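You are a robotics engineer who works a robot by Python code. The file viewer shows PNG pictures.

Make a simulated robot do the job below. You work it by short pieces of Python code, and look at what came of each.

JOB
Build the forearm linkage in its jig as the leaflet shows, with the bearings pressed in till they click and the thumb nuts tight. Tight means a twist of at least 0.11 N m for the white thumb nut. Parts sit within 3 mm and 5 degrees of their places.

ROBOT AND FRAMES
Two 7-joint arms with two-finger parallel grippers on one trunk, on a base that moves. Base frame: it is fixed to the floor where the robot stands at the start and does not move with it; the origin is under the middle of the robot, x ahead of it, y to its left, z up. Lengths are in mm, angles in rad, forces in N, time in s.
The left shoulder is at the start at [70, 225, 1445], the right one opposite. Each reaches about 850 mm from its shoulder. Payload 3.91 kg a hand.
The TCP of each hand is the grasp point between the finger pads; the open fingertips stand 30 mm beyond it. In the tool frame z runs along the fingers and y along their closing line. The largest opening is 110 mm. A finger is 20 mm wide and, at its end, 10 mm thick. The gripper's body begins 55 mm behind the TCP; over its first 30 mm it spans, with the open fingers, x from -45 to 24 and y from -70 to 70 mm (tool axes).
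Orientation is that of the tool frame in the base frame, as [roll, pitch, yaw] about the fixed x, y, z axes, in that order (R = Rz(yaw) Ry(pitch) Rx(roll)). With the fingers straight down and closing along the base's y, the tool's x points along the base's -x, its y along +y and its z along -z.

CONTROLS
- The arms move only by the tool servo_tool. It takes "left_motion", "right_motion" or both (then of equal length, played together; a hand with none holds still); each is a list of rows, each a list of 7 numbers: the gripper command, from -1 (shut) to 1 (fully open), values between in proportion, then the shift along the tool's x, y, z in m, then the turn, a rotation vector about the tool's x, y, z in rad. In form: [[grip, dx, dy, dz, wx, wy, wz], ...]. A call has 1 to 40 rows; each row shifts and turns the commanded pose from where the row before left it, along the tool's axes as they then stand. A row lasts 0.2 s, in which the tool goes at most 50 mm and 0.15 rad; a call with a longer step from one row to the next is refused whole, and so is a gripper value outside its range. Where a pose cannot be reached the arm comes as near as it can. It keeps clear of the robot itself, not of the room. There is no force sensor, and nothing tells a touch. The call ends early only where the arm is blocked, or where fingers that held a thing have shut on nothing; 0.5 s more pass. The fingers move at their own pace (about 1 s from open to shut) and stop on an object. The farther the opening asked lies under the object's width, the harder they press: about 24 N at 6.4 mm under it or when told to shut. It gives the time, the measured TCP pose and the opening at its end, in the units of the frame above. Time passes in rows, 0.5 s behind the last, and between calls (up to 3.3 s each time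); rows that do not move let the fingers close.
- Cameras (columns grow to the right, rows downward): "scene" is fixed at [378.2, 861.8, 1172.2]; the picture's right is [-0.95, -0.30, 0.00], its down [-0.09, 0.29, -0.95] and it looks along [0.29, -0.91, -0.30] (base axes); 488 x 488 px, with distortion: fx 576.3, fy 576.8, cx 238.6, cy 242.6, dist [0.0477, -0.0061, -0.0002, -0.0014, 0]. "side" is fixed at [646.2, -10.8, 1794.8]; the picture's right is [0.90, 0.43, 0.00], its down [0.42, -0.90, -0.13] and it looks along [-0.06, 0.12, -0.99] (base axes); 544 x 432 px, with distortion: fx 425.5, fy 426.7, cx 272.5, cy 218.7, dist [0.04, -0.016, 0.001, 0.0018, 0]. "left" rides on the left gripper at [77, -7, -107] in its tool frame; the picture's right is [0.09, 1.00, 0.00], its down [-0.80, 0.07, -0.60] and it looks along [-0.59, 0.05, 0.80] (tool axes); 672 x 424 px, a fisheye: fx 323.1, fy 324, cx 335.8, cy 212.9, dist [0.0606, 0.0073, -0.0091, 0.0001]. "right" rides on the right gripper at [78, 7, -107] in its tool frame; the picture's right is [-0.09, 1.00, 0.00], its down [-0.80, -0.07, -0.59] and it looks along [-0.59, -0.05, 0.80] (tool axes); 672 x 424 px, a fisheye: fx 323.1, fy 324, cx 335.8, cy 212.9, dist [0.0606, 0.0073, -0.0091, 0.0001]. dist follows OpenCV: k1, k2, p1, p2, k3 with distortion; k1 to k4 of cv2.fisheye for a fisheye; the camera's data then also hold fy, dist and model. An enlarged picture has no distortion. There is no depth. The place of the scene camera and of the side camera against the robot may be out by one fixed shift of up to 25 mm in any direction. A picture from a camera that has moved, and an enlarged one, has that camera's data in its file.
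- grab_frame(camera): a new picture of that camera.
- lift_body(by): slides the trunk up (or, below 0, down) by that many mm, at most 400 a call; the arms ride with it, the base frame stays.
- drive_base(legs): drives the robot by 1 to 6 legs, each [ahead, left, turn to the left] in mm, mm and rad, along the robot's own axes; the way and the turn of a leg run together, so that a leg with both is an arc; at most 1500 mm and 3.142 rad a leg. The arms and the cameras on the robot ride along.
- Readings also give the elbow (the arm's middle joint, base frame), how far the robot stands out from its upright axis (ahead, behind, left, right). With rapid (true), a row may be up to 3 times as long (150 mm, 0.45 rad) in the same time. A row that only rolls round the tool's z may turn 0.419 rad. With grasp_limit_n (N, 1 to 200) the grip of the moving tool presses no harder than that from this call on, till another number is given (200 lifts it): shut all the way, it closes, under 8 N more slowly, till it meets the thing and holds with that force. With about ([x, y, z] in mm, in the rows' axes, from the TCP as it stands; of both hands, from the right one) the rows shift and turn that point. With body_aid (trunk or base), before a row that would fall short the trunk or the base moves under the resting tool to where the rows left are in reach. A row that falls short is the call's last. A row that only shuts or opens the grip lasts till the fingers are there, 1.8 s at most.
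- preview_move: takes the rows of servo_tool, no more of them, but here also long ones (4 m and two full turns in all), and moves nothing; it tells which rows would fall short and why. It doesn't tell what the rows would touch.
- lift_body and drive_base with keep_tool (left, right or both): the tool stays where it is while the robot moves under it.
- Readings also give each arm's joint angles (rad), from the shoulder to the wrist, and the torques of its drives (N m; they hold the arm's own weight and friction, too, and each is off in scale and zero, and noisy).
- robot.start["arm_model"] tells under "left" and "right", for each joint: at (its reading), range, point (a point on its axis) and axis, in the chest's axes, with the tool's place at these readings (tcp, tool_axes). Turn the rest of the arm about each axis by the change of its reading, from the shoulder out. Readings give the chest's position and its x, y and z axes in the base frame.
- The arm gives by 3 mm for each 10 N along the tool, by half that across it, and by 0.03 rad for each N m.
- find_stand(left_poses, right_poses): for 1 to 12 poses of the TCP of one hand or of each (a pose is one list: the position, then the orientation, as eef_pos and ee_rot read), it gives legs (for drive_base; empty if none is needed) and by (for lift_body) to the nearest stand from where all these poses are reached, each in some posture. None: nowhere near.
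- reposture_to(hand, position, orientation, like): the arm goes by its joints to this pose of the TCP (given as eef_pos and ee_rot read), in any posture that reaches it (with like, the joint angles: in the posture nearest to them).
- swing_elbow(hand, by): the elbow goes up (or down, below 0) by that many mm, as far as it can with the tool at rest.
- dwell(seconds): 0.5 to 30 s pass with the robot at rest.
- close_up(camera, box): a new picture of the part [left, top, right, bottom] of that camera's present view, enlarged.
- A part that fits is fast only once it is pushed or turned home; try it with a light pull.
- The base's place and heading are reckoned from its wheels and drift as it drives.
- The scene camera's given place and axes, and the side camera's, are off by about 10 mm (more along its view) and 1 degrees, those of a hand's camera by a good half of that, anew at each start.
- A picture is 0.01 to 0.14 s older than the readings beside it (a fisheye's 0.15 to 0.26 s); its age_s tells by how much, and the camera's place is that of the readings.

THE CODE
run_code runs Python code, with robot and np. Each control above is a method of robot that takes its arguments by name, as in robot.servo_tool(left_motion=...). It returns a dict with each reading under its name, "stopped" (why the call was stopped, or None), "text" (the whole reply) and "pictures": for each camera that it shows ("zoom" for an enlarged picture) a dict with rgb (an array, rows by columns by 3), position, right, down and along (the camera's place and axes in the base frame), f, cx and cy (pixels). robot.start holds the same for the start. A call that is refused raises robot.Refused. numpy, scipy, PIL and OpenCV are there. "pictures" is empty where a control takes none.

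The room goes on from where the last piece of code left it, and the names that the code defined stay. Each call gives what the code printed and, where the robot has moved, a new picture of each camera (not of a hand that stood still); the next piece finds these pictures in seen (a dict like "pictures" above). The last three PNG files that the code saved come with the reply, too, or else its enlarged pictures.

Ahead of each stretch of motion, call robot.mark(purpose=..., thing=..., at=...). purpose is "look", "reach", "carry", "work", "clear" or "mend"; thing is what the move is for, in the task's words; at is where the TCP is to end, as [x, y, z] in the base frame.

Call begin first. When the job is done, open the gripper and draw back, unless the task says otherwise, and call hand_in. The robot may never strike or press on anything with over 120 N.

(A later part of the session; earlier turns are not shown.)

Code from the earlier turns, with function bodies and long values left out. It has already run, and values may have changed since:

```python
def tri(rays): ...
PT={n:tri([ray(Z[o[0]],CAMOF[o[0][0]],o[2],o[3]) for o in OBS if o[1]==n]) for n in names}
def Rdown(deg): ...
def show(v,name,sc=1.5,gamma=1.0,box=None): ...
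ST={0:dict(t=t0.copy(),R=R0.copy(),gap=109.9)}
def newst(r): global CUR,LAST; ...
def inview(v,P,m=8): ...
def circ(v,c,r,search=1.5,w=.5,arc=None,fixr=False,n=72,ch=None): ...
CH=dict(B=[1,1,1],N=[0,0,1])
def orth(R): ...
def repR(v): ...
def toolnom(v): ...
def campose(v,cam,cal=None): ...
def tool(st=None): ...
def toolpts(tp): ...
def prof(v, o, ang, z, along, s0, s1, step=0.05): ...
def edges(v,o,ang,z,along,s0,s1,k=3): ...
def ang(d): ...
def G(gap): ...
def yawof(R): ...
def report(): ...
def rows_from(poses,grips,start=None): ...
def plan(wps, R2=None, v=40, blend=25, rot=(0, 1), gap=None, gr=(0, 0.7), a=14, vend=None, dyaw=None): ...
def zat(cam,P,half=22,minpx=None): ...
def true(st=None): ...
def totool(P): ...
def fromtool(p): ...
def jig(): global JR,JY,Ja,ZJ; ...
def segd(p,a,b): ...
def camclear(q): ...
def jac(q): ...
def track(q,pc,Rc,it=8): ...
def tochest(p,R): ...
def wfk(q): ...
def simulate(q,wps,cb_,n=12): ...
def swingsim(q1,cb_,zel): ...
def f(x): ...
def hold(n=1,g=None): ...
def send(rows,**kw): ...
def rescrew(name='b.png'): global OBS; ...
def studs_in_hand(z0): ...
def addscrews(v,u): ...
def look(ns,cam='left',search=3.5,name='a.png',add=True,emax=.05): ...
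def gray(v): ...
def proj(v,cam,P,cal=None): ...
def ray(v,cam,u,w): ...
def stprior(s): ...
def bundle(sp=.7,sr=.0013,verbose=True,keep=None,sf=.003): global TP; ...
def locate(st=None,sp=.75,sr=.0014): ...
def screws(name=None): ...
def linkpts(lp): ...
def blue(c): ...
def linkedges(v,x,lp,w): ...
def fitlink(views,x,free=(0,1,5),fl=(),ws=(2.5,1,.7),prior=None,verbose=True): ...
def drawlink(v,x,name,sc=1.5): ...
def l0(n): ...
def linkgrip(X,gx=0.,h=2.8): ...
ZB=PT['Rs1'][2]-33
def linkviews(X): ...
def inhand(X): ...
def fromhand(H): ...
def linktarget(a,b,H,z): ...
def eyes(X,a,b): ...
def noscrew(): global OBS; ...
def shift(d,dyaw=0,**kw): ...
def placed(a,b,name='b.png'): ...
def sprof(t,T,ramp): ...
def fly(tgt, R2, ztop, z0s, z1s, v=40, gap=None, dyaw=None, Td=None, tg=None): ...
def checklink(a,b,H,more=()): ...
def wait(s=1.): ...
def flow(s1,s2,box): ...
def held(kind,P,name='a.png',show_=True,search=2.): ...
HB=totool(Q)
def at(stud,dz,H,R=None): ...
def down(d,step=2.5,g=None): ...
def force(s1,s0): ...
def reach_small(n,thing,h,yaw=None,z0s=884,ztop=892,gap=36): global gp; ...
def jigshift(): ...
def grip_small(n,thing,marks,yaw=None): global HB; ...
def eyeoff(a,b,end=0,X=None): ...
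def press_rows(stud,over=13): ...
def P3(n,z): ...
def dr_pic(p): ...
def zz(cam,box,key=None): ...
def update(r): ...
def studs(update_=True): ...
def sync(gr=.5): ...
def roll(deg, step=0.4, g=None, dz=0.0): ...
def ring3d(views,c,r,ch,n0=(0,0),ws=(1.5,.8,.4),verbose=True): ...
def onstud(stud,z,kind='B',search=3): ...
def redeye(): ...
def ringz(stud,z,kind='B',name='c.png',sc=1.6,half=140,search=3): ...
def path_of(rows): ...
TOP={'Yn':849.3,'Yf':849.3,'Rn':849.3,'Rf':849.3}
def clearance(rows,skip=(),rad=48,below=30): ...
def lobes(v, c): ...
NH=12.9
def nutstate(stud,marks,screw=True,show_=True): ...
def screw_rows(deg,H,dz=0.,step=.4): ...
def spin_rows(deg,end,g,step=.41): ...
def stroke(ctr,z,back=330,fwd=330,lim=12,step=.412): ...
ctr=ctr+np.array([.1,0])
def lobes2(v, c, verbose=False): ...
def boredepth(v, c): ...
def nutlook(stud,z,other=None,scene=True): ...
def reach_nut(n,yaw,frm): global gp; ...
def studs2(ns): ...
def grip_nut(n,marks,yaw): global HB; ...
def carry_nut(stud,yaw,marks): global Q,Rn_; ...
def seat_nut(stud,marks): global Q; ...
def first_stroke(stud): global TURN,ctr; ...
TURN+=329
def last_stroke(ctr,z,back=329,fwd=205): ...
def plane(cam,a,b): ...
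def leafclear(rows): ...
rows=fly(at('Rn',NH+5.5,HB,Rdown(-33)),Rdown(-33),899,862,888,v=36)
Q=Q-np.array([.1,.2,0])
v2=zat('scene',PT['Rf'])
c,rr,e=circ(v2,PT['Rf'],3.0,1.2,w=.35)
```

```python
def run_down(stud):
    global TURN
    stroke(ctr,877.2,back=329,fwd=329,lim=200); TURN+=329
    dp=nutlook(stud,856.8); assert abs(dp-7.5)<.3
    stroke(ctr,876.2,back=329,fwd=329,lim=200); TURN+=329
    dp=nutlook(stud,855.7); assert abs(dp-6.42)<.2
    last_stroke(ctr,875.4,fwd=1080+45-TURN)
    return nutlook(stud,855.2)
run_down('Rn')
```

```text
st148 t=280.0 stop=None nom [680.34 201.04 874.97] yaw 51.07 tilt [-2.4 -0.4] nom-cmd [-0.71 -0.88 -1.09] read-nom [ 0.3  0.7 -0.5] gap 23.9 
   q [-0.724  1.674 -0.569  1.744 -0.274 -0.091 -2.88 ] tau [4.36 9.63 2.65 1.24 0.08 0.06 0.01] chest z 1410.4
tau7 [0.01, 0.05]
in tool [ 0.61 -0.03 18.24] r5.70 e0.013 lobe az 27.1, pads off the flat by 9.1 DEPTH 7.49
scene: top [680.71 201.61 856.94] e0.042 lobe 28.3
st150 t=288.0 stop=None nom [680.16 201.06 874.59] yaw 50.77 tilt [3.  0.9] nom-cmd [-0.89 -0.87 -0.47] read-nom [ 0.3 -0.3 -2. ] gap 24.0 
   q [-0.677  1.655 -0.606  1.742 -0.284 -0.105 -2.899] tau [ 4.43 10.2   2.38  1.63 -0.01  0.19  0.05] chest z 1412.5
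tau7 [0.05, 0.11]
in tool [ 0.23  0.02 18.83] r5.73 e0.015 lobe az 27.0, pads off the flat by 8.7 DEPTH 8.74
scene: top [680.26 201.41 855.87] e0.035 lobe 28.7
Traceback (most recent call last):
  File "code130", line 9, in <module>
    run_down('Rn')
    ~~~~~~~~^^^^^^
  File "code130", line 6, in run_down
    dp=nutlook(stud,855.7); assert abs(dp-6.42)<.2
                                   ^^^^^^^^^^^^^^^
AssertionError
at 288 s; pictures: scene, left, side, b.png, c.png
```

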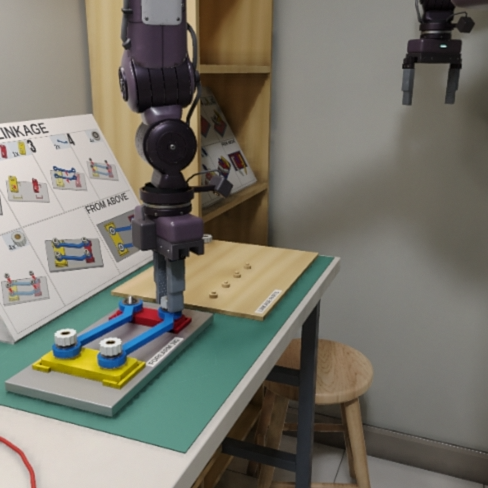

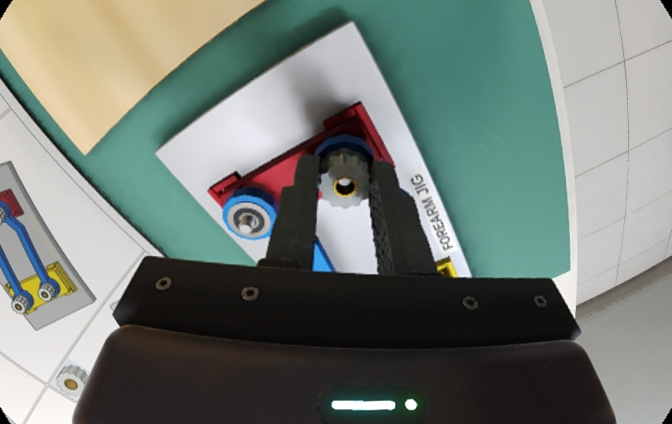

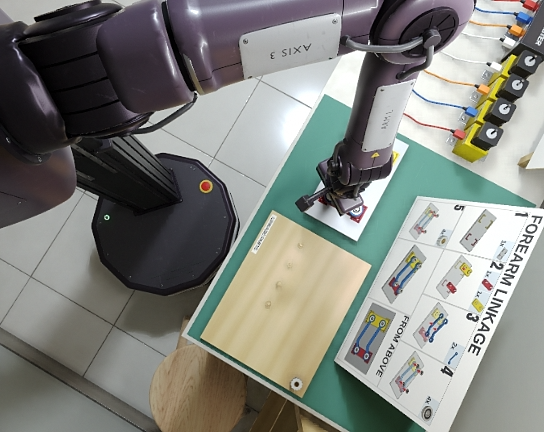

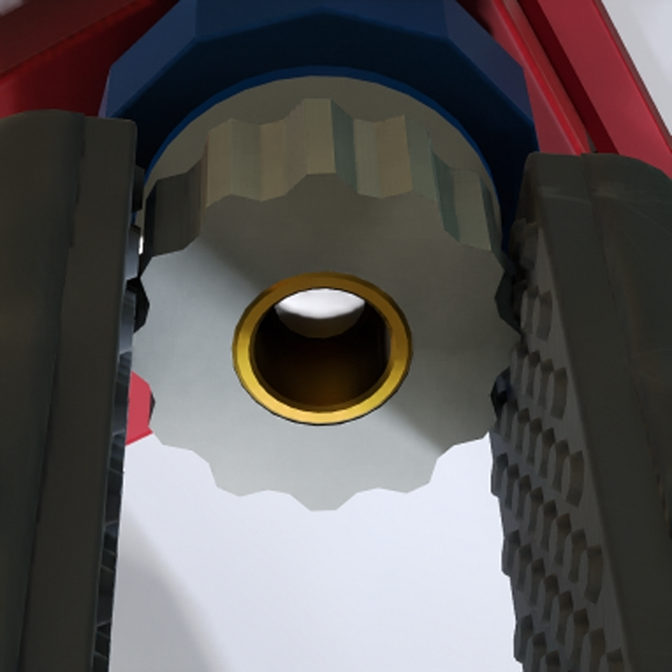

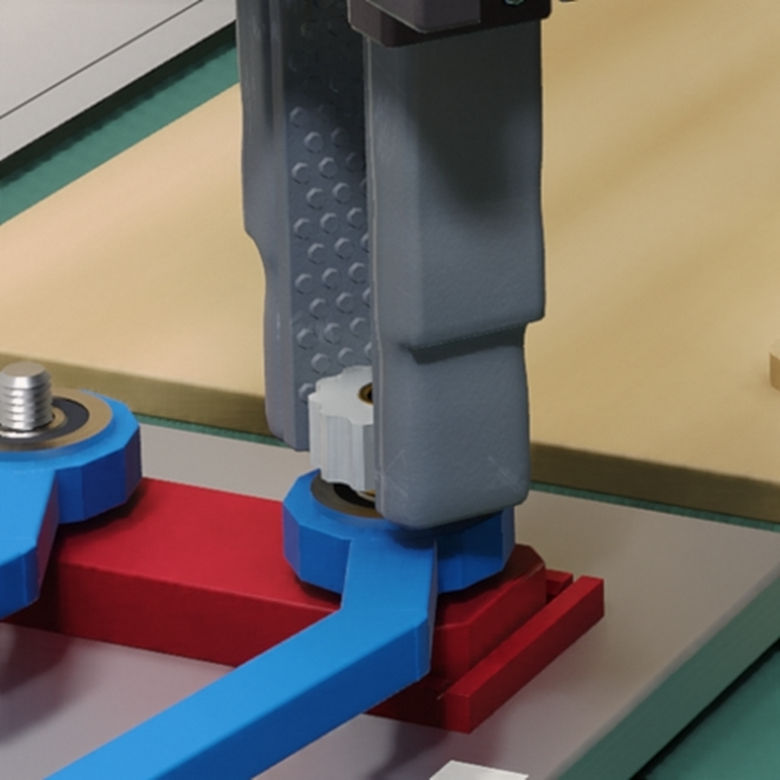

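```python
last_stroke(ctr+np.array([.3,0]),875.6,fwd=1080+45-TURN)
dp=nutlook('Rn',855.2,'Rf')
```

```text
st152 t=295.7 stop=None nom [682.63 201.48 873.43] yaw -170.62 tilt [ 6.7 -1.6] nom-cmd [ 1.28 -0.44 -1.57] read-nom [-0.5  1.9 -1. ] gap 23.5 
   q [-0.435  1.63  -0.827  1.733 -0.3   -0.103 -0.506] tau [ 2.66 12.82  1.71  1.46 -0.58 -0.08 -0.28] chest z 1412.5
tau7 [-0.28, -0.29]
stud Rf [-0.58 -0.59] e0.047
in tool [-1.16  0.09 18.3 ] r5.76 e0.011 lobe az 1.0, pads off the flat by -6.6 DEPTH 5.85
scene: top [679.99 201.29 854.79] e0.097 lobe 9.9
at 296 s; pictures: scene, left, side, b.png, c.png
```

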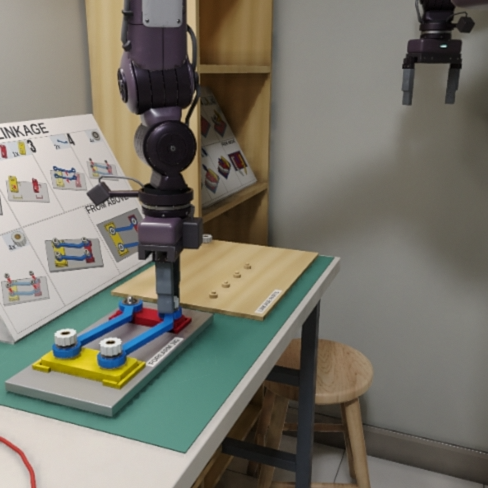

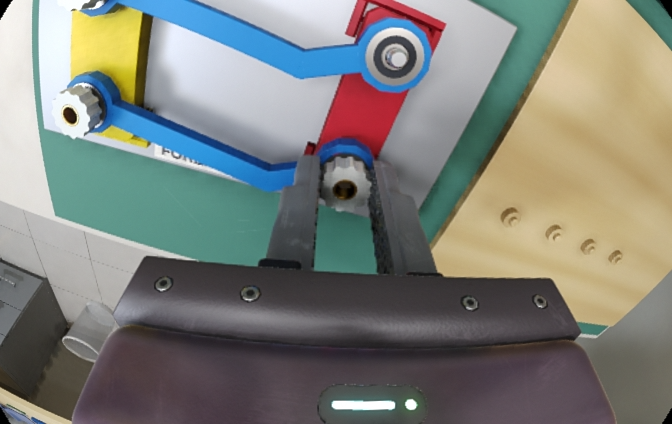

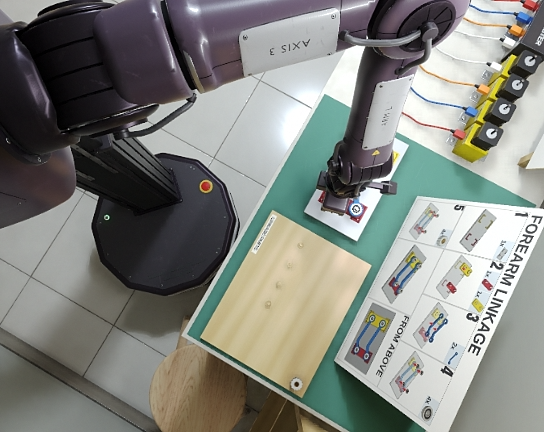

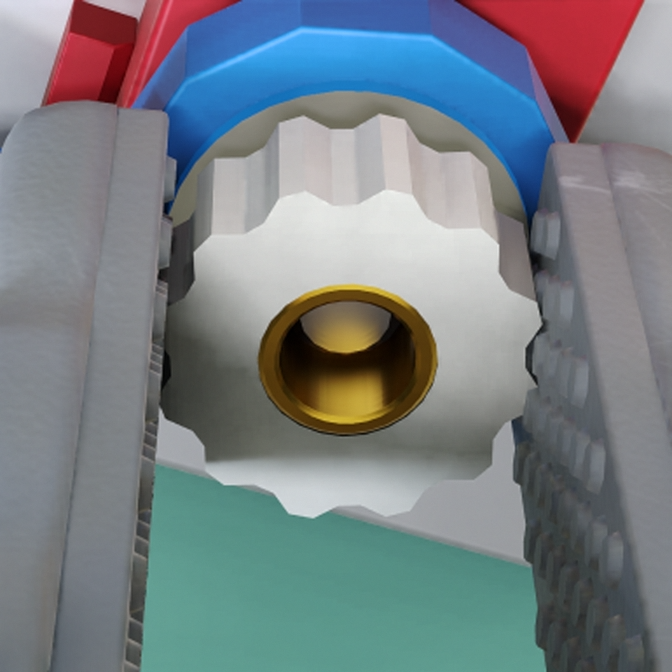

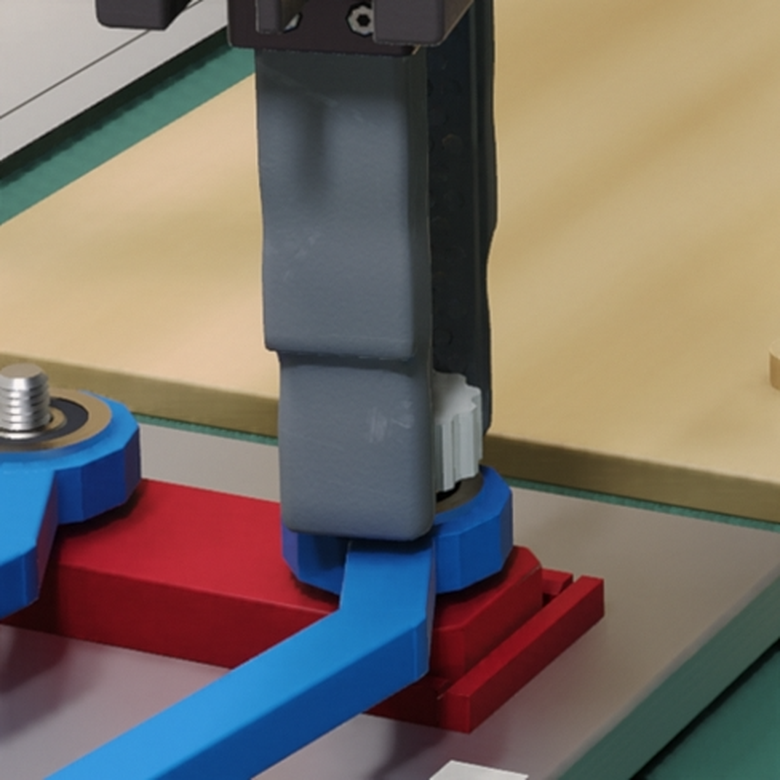

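```python
TOP['Rn']=855.3
rows=fly(np.r_[PT['N4'][:2],ZB+33],Rdown(-90),898,890,860,gap=36,tg=0); print(leafclear(rows)); assert leafclear(rows)>15
reach_nut('N4',-90,'Rn')
studs2(['Rf'])
look(['N4'],name='a.png'); locate(); rescrew()
show(zat('scene',PT['N4']+[0,0,15],50),'b.png',1.6)
show(zat('scene',[PT['Rf'],PT['Rn']],30),'c.png',1.8)
```

```text
24.250817702169336
21 {}
st154 t=301.7 stop=None nom [ 778.12 -202.6   845.82] yaw -90.09 tilt [2.2 3.8] nom-cmd [-1.39  2.36  0.44] read-nom [ 1.6 -0.  -2. ] gap 35.8 
   q [ 0.675  0.443 -0.66   0.695 -1.059 -0.742  0.49 ] tau [15.62  3.7   3.87  7.1  -0.12  0.08  0.04] chest z 1413.3
Rf {'side': [-0.62, -0.62], 'scene': [-0.62, -0.57]}
N4 [-2.02 -1.32] r5.77 e0.018
locate n 1 rms 0.07 [] true [ 779.74 -202.73  844.52] yaw -90.18 tilt [2.7 4. ] true-cmd [ 0.23  2.22 -0.86]
[[1.2, -0.4, 72.5], [0.8, -0.4, 72.0], [0.6, -0.2, 75.3], [0.4, -0.4, 76.6]]
locate n 5 rms 0.50 [] true [ 779.68 -202.7   844.62] yaw -90.14 tilt [3.9 4.7] true-cmd [ 0.17  2.26 -0.77]
at 302 s; pictures: scene, left, side, a.png, b.png, c.png
```

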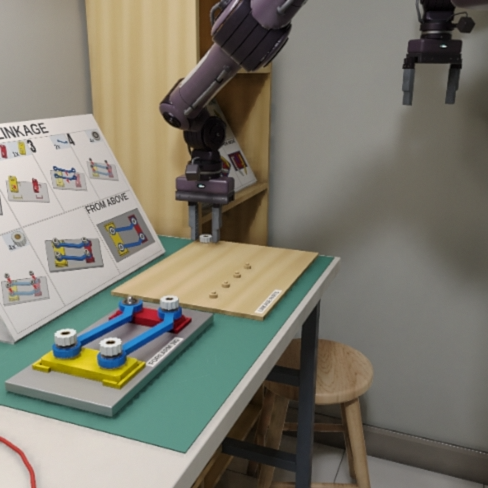

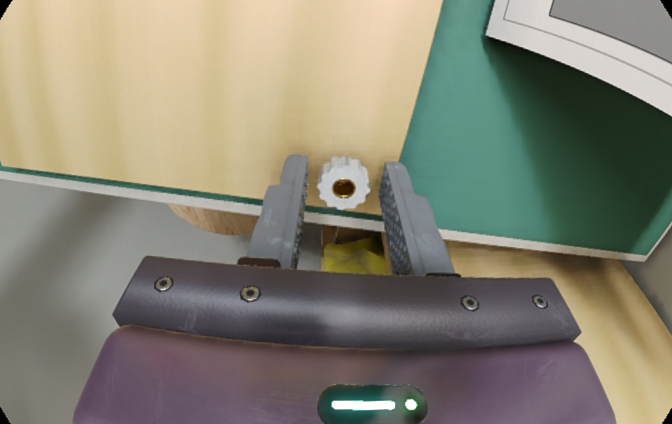

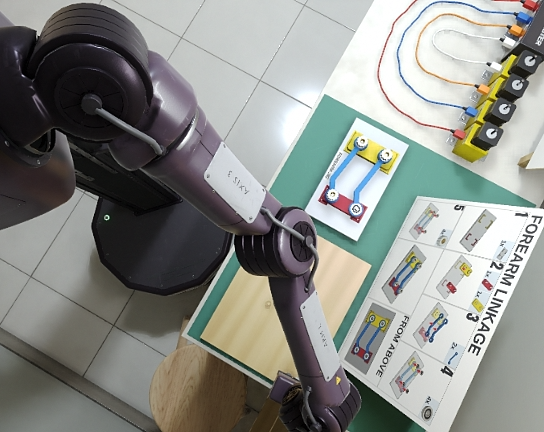

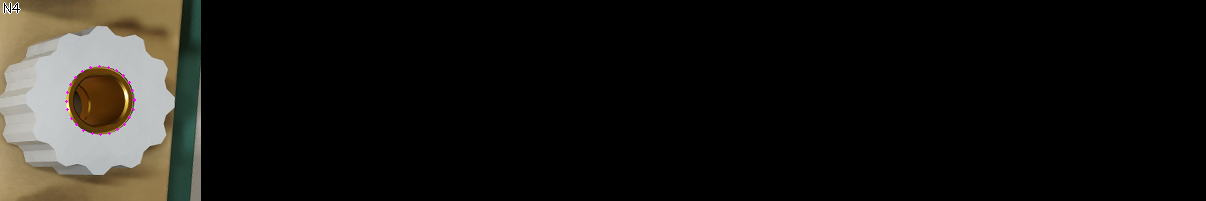

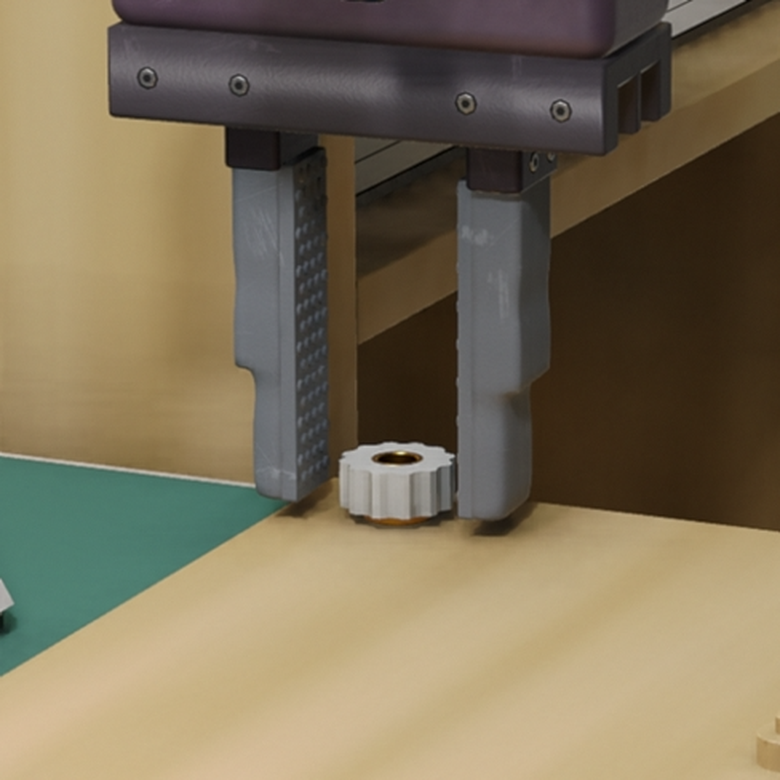

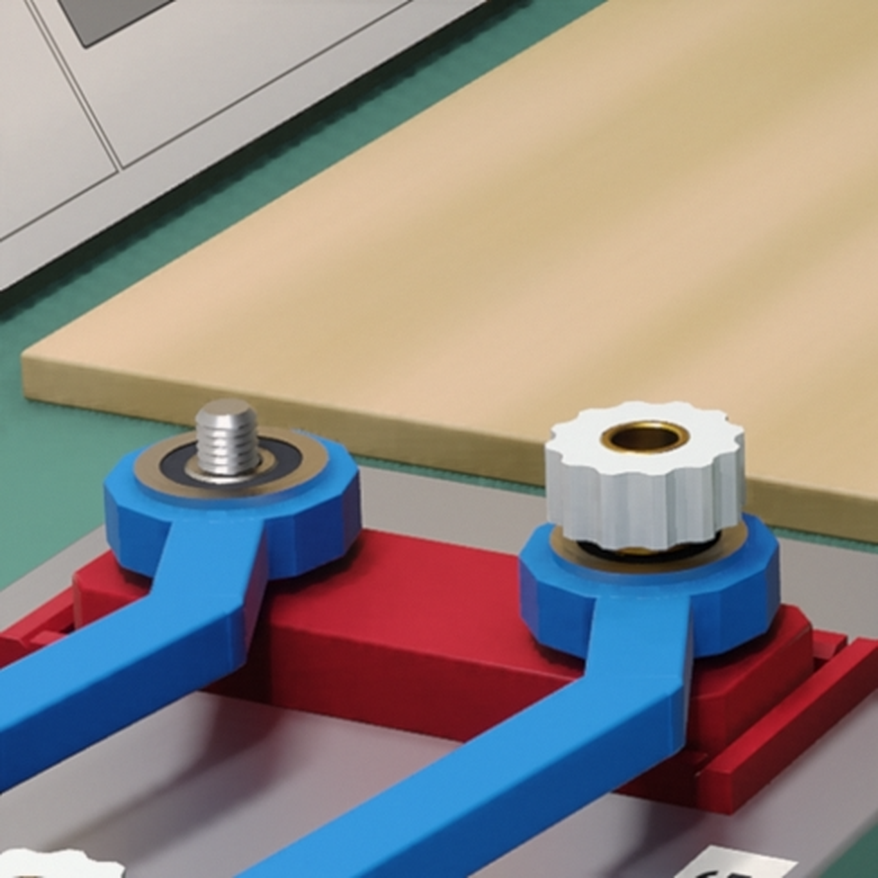

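```python
def nuttop(stud,z=855.2):
    out=[];msg=[]
    for cam in ('side','scene'):
        P=np.r_[PT[stud][:2],z]; v=zat(cam,P); c,rr,e=circ(v,P,5.72,2,ch=CH['N'],w=.4); out.append(ray(v,cam,*proj(v,cam,c))); msg.append('%s r%.2f e%.3f lobe %.1f'%(cam,rr,e,lobes2(v,c)))
    q=tri(out); print(stud,q.round(2),msg); return q
for s in ('Yf','Yn','Rn'): q=nuttop(s); PT[s]=np.r_[q[:2],849.3]
PT['N5']=q-np.array([0,.07,0])
grip_nut('N4',['N4'],-90)
rows=fly(at('Rf',NH+5.5,HB,Rdown(-31)),Rdown(-31),899,862,888,v=36); print(leafclear(rows)); assert leafclear(rows)>15
carry_nut('Rf',-31,['N5'])
```

```text
Yf [752.62 336.15 855.13] ['side r5.85 e0.028 lobe 20.7', 'scene r5.68 e0.035 lobe 20.7']
Yn [690.87 341.29 855.16] ['side r5.80 e0.035 lobe 0.4', 'scene r5.67 e0.025 lobe 0.2']
Rn [680.28 201.76 855.19] ['side r5.80 e0.035 lobe 1.6', 'scene r5.62 e0.041 lobe 1.6']
true [ 779.68 -202.7   844.62] yaw -90.14 tilt [3.9 4.7] true-cmd [ 0.17  2.26 -0.77]
st156 t=303.5 stop=None nom [ 777.57 -206.28  843.52] yaw -90.12 tilt [ 4.  -2.5] nom-cmd [-1.94 -1.33  0.14] read-nom [ 0.3  0.3 -0.1] gap 23.8 
   q [ 0.675  0.438 -0.661  0.693 -1.049 -0.737  0.485] tau [16.07  3.37  3.89  6.62 -0.1   0.01  0.1 ] chest z 1413.3
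N4 [-2.33 -0.81] r5.70 e0.021
locate n 1 rms 0.08 [] true [ 779.47 -206.18  843.32] yaw -90.16 tilt [ 3.7 -3.8] true-cmd [-0.04 -1.23 -0.06]
[[2.2, -1.8, 73.5], [1.8, -1.6, 72.1], [1.4, -1.8, 69.1], [1.2, -1.8, 70.0]]
locate n 5 rms 0.94 [] true [ 779.29 -205.88  843.9 ] yaw -90.10 tilt [ 7.3 -2.1] true-cmd [-0.21 -0.93  0.52]
HB [ 0.98   0.025 20.598] 5.715280166396526 0.024028140978633067 moved [-0.04  0.01  0.1 ] gap 23.8
24.778584299855723
19 {'Rf': 6.5}
st158 t=308.7 stop=None nom [742.43 192.5  888.61] yaw -31.10 tilt [-0.7  1.1] nom-cmd [-0.45 -3.4   0.31] read-nom [ 0.7  2.2 -2.6] gap 23.8 
   q [-0.773  0.991  0.367  1.504 -1.049 -0.372  1.361] tau [ 2.1   9.26  6.02  4.19 -0.07 -0.05  0.04] chest z 1411.9
N5 [ 0.35 -2.19] r5.79 e0.012
locate n 1 rms 0.05 [] true [742.35 193.8  887.16] yaw -31.12 tilt [-0.2  1. ] true-cmd [-0.52 -2.1  -1.15]
[[-2.6, 3.4, 45.4], [-3.4, 1.2, 49.5], [-2.4, 1.2, 57.4], [-3.2, 2.4, 55.5]]
locate n 5 rms 1.54 [('T1', array([ 0.3, -4. ]))] true [742.58 193.82 886.62] yaw -31.10 tilt [-5.9  0.5] true-cmd [-0.3  -2.08 -1.69]
held [741.87 194.24 865.65] in tool [ 0.72  0.04 20.97] miss 0.01 [(np.float64(5.7), np.float64(0.014)), (np.float64(5.68), np.float64(0.06))]
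rel stud [-0.18 -2.19 16.34] top 865.65
stud [0.04 0.2  0.  ] 3.0143350395022988 0.08969470427520185
at 309 s; pictures: scene, left, side, b.png, c.png
```

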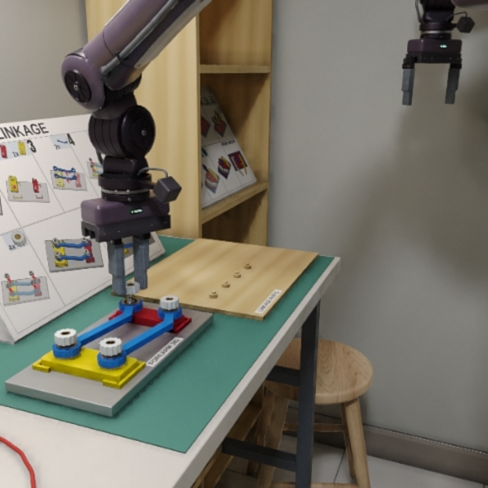

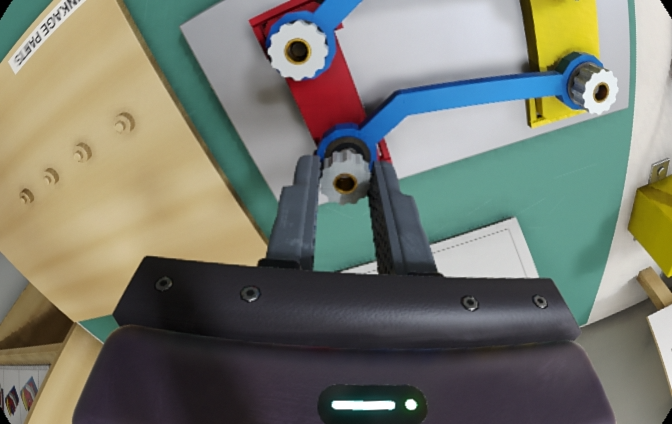

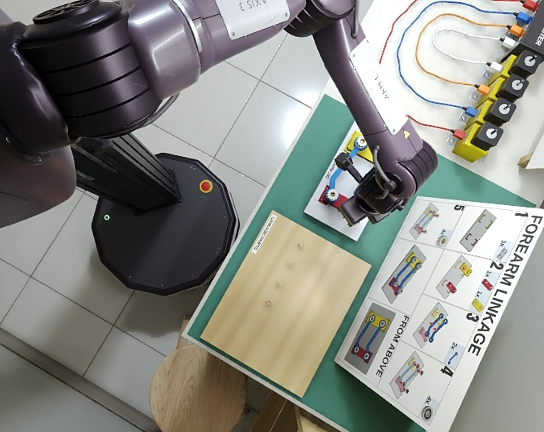

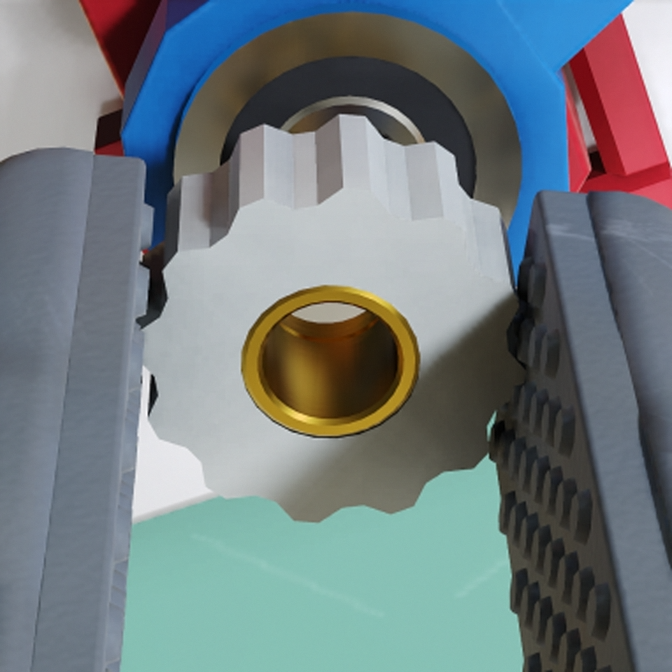

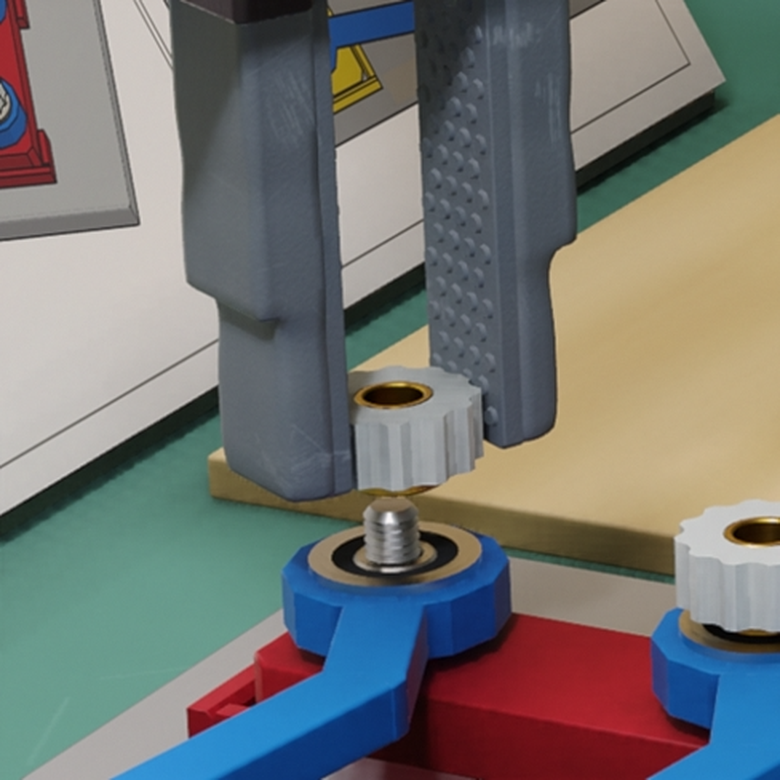

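```python
Q=Q+np.array([0,.25,.2]); HB=np.array([.85,.03,20.75])
d=PT['Rf']-Q; sync(0); s0=CUR
send(shift([[d[0],d[1],-1.5],[d[0],d[1],d[2]+6.85]],v=2.5,a=5,blend=1)); wait(.5)
Q=nutstate('Rf',['N5']); print(force(CUR,s0))
```

```text
true [742.58 193.82 886.62] yaw -31.10 tilt [-5.9  0.5] true-cmd [-0.3  -2.08 -1.69]
st160 t=310.5 stop=None nom [741.88 195.4  879.62] yaw -31.08 tilt [-2.2  0.9] nom-cmd [-0.89 -0.36  2.69] read-nom [ 1.   0.3 -0.2] gap 23.8 
   q [-0.75   0.988  0.337  1.475 -1.03  -0.367  1.34 ] tau [ 1.51  9.55  4.66  3.82 -0.11  0.1   0.1 ] chest z 1413.1
N5 [-0.54 -1.2 ] r5.71 e0.011
locate n 1 rms 0.04 [] true [742.81 195.93 879.4 ] yaw -31.12 tilt [-1.1  1.2] true-cmd [0.05 0.17 2.47]
[[-1.4, 0.4, 45.2], [-2.2, -2.2, 50.5], [-2.0, -1.6, 58.2], [-2.0, -1.2, 55.5]]
locate n 5 rms 1.33 [('T1', array([-0.1, -3.7]))] true [742.88 196.05 879.69] yaw -31.12 tilt [-4.4  0.8] true-cmd [0.11 0.29 2.76]
held [742.   196.48 858.79] in tool [ 0.89 -0.05 20.9 ] miss 0.25 [(np.float64(5.72), np.float64(0.012)), (np.float64(5.63), np.float64(0.096))]
rel stud [-0.06  0.05  9.48] top 858.79
[-0.7 -0.6  4.2]
at 311 s; pictures: scene, left, side, b.png, c.png
```

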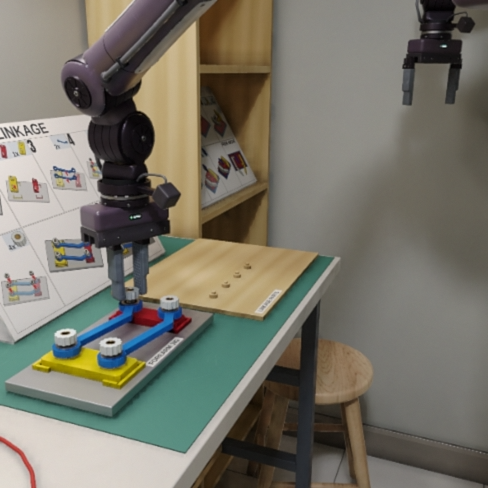

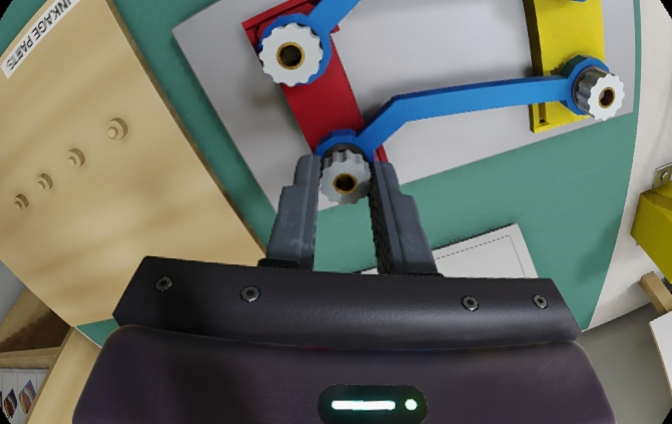

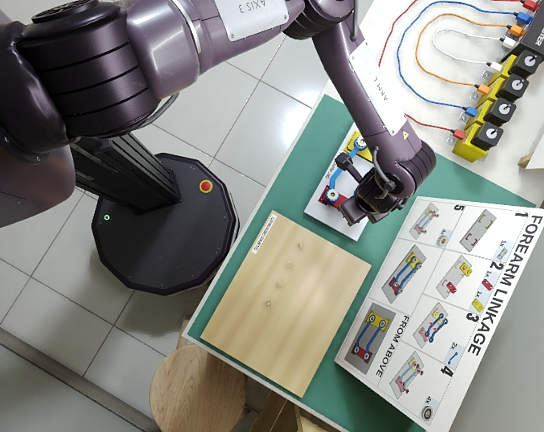

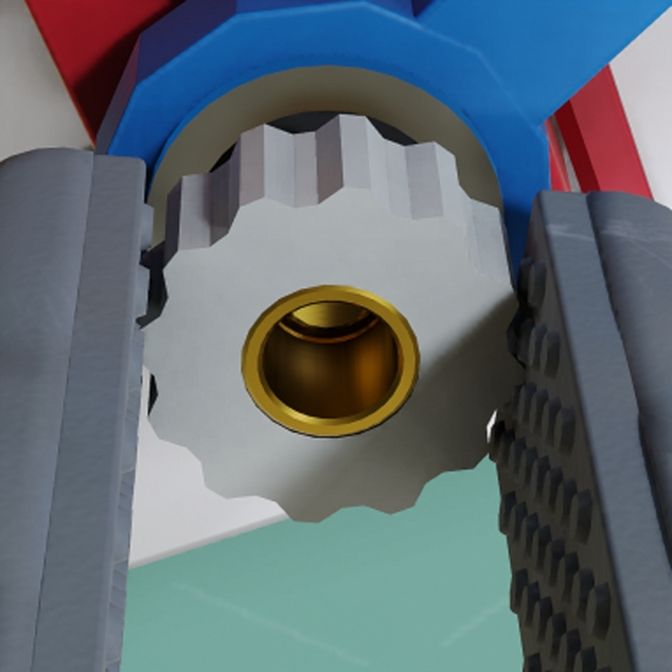

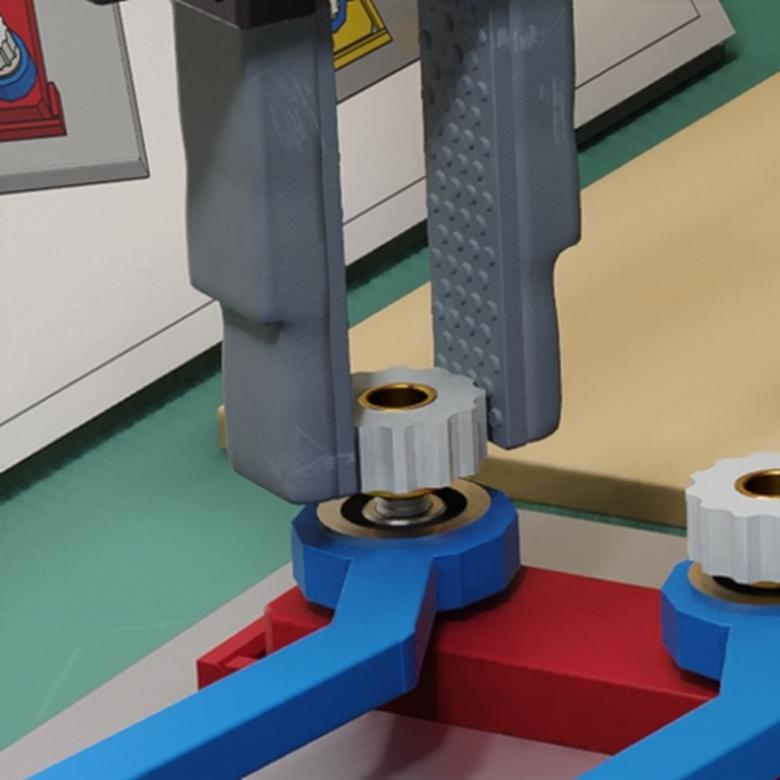

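```python
dp=first_stroke('Rf')
```

```text
lobe at start 27.3
turn 241.7881895452074
st162 t=313.7 stop=None nom [740.87 196.13 878.94] yaw 87.19 tilt [0.8 0.6] nom-cmd [-1.26 -0.95  2.32] read-nom [ 1.   0.8 -1. ] gap 23.7 
   q [-0.85   1.569 -0.218  1.567 -0.503  0.002 -2.368] tau [4.52 8.18 3.45 1.17 0.29 0.23 0.09] chest z 1410.7
in tool [ 0.33  0.08 21.02] r5.77 e0.014 lobe az 24.7, pads off the flat by -12.6 DEPTH 8.54
scene: top [742.04 196.42 858.01] e0.085 lobe 25.2
at 314 s; pictures: scene, left, side, b.png, c.png
```

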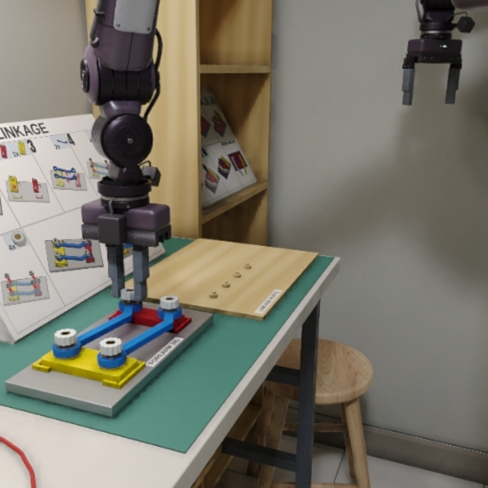

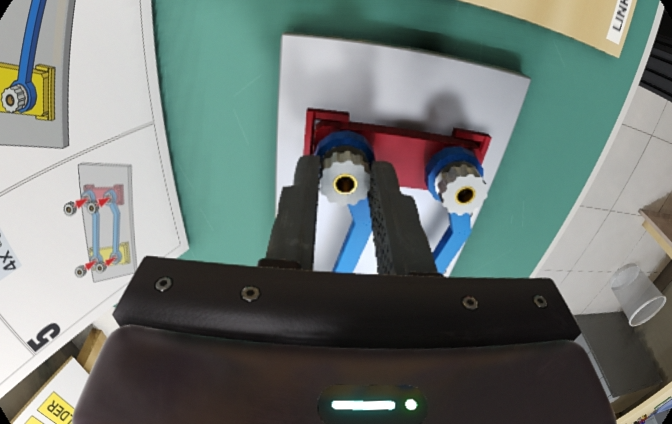

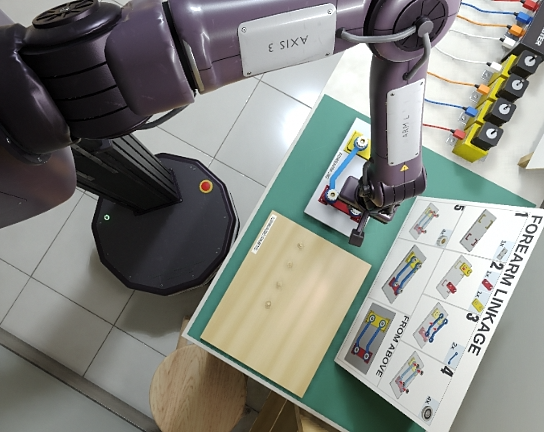

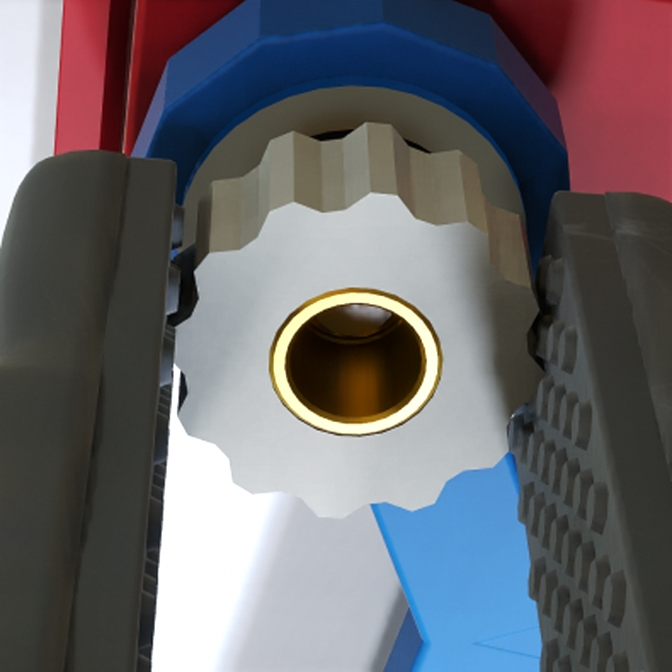

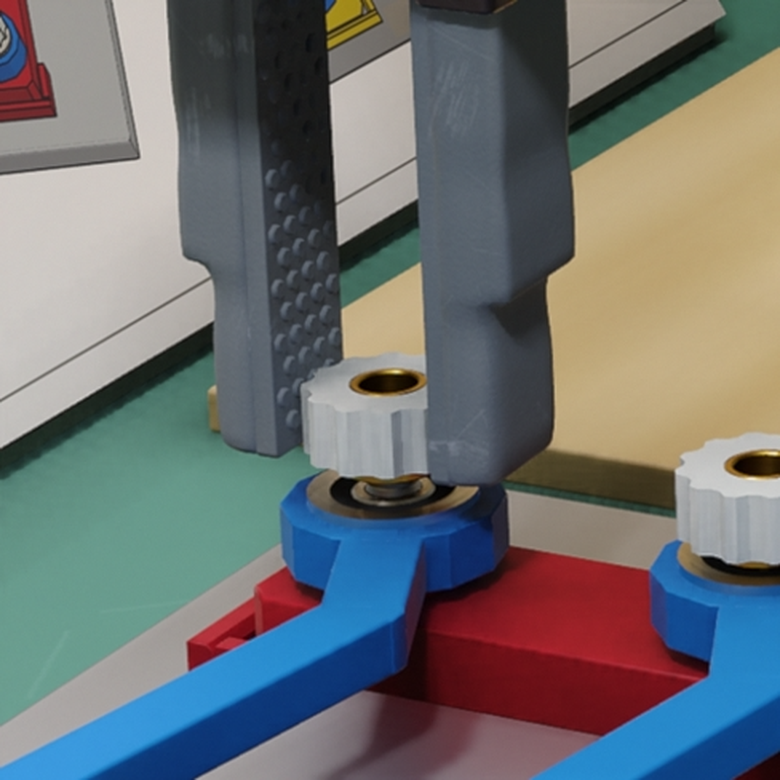

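```python
stroke(ctr,877.4,back=295,fwd=327,lim=200); TURN+=327
dp=nutlook('Rf',857.0)
b=float(min(329,np.degrees(2.87-ST[CUR]['q'][6]))); print(b)
stroke(ctr,876.5,back=b,fwd=328,lim=200); TURN+=328
dp=nutlook('Rf',855.85); print(TURN)
```

```text
st164 t=321.4 stop=None nom [740.59 194.92 877.29] yaw 55.42 tilt [ 7.4 -5.8] nom-cmd [-1.46 -1.31  1.03] read-nom [1.6 0.2 0.8] gap 23.6 
   q [-0.599  1.58  -0.489  1.58  -0.471 -0.005 -2.911] tau [ 4.78 11.9   3.21  1.4  -0.54  0.32  0.1 ] chest z 1411.3
tau7 [0.1, 0.12]
in tool [-1.08  0.07 20.36] r5.76 e0.011 lobe az 28.6, pads off the flat by 12.0 DEPTH 7.67
scene: top [741.87 196.34 857.4 ] e0.031 lobe 29.4
329.0
st166 t=329.9 stop=None nom [741.22 195.77 875.35] yaw 56.02 tilt [-0.5 -3.3] nom-cmd [-0.83 -0.45 -0.01] read-nom [ 1.5 -0.2 -0.6] gap 23.6 
   q [-0.41   1.564 -0.66   1.566 -0.496 -0.002 -2.915] tau [ 4.34 12.95  3.14  0.63 -0.39  0.07  0.08] chest z 1411.3
tau7 [0.08, 0.08]
in tool [-0.92  0.01 19.63] r5.71 e0.011 lobe az 30.0, pads off the flat by 11.1 DEPTH 8.89
scene: top [742.06 196.44 855.58] e0.014 lobe 0.2
896.7881895452074
at 330 s; pictures: scene, left, side, b.png, c.png
```

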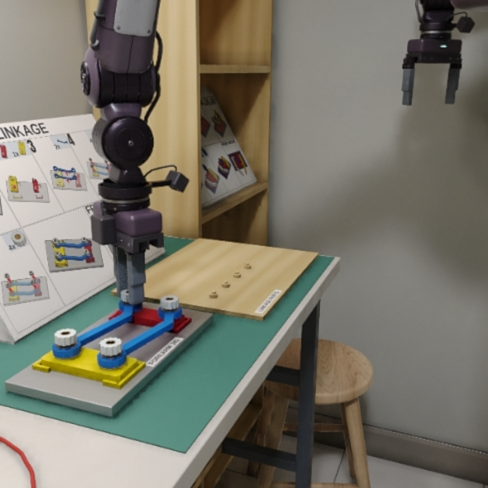

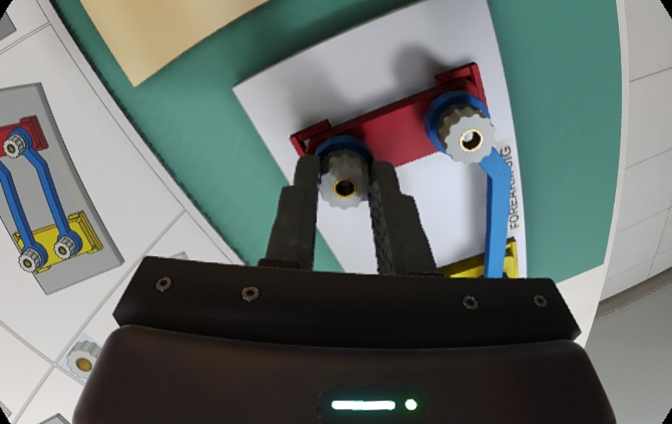

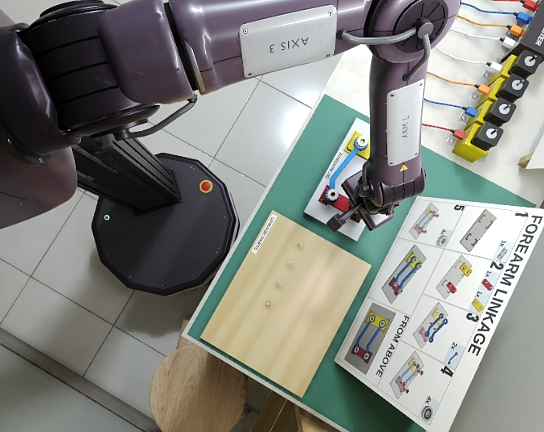

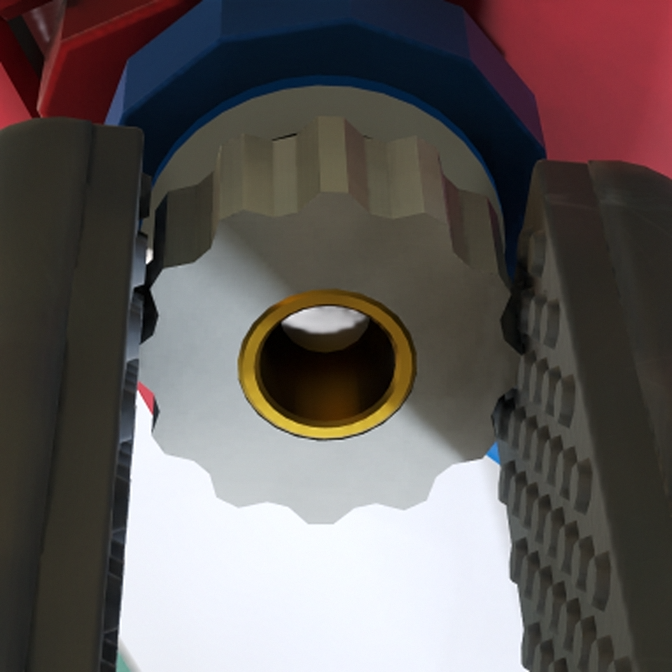

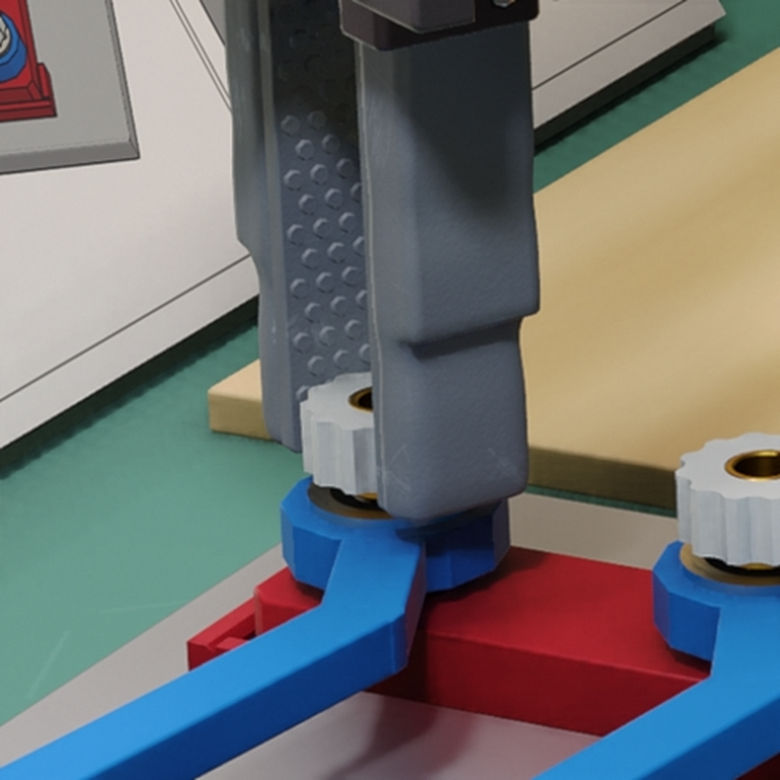

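```python
last_stroke(ctr,875.7,back=236,fwd=1080+45-TURN)
dp=nutlook('Rf',855.2)
```

```text
st168 t=337.7 stop=None nom [740.71 195.08 874.38] yaw 64.48 tilt [-0.7 -1.4] nom-cmd [-1.34 -1.15 -0.72] read-nom [ 2.4  1.  -0.3] gap 23.5 
   q [-0.328  1.559 -0.74   1.562 -0.499 -0.003 -2.77 ] tau [ 3.09 13.29  2.76  2.16 -0.45  0.27 -0.29] chest z 1411.2
tau7 [-0.29, -0.25]
in tool [-0.08 -0.03 19.23] r5.71 e0.009 lobe az 26.7, pads off the flat by -7.3 DEPTH 7.79
scene: top [741.94 196.37 855.1 ] e0.098 lobe 28.1
at 338 s; pictures: scene, left, side, b.png, c.png
```

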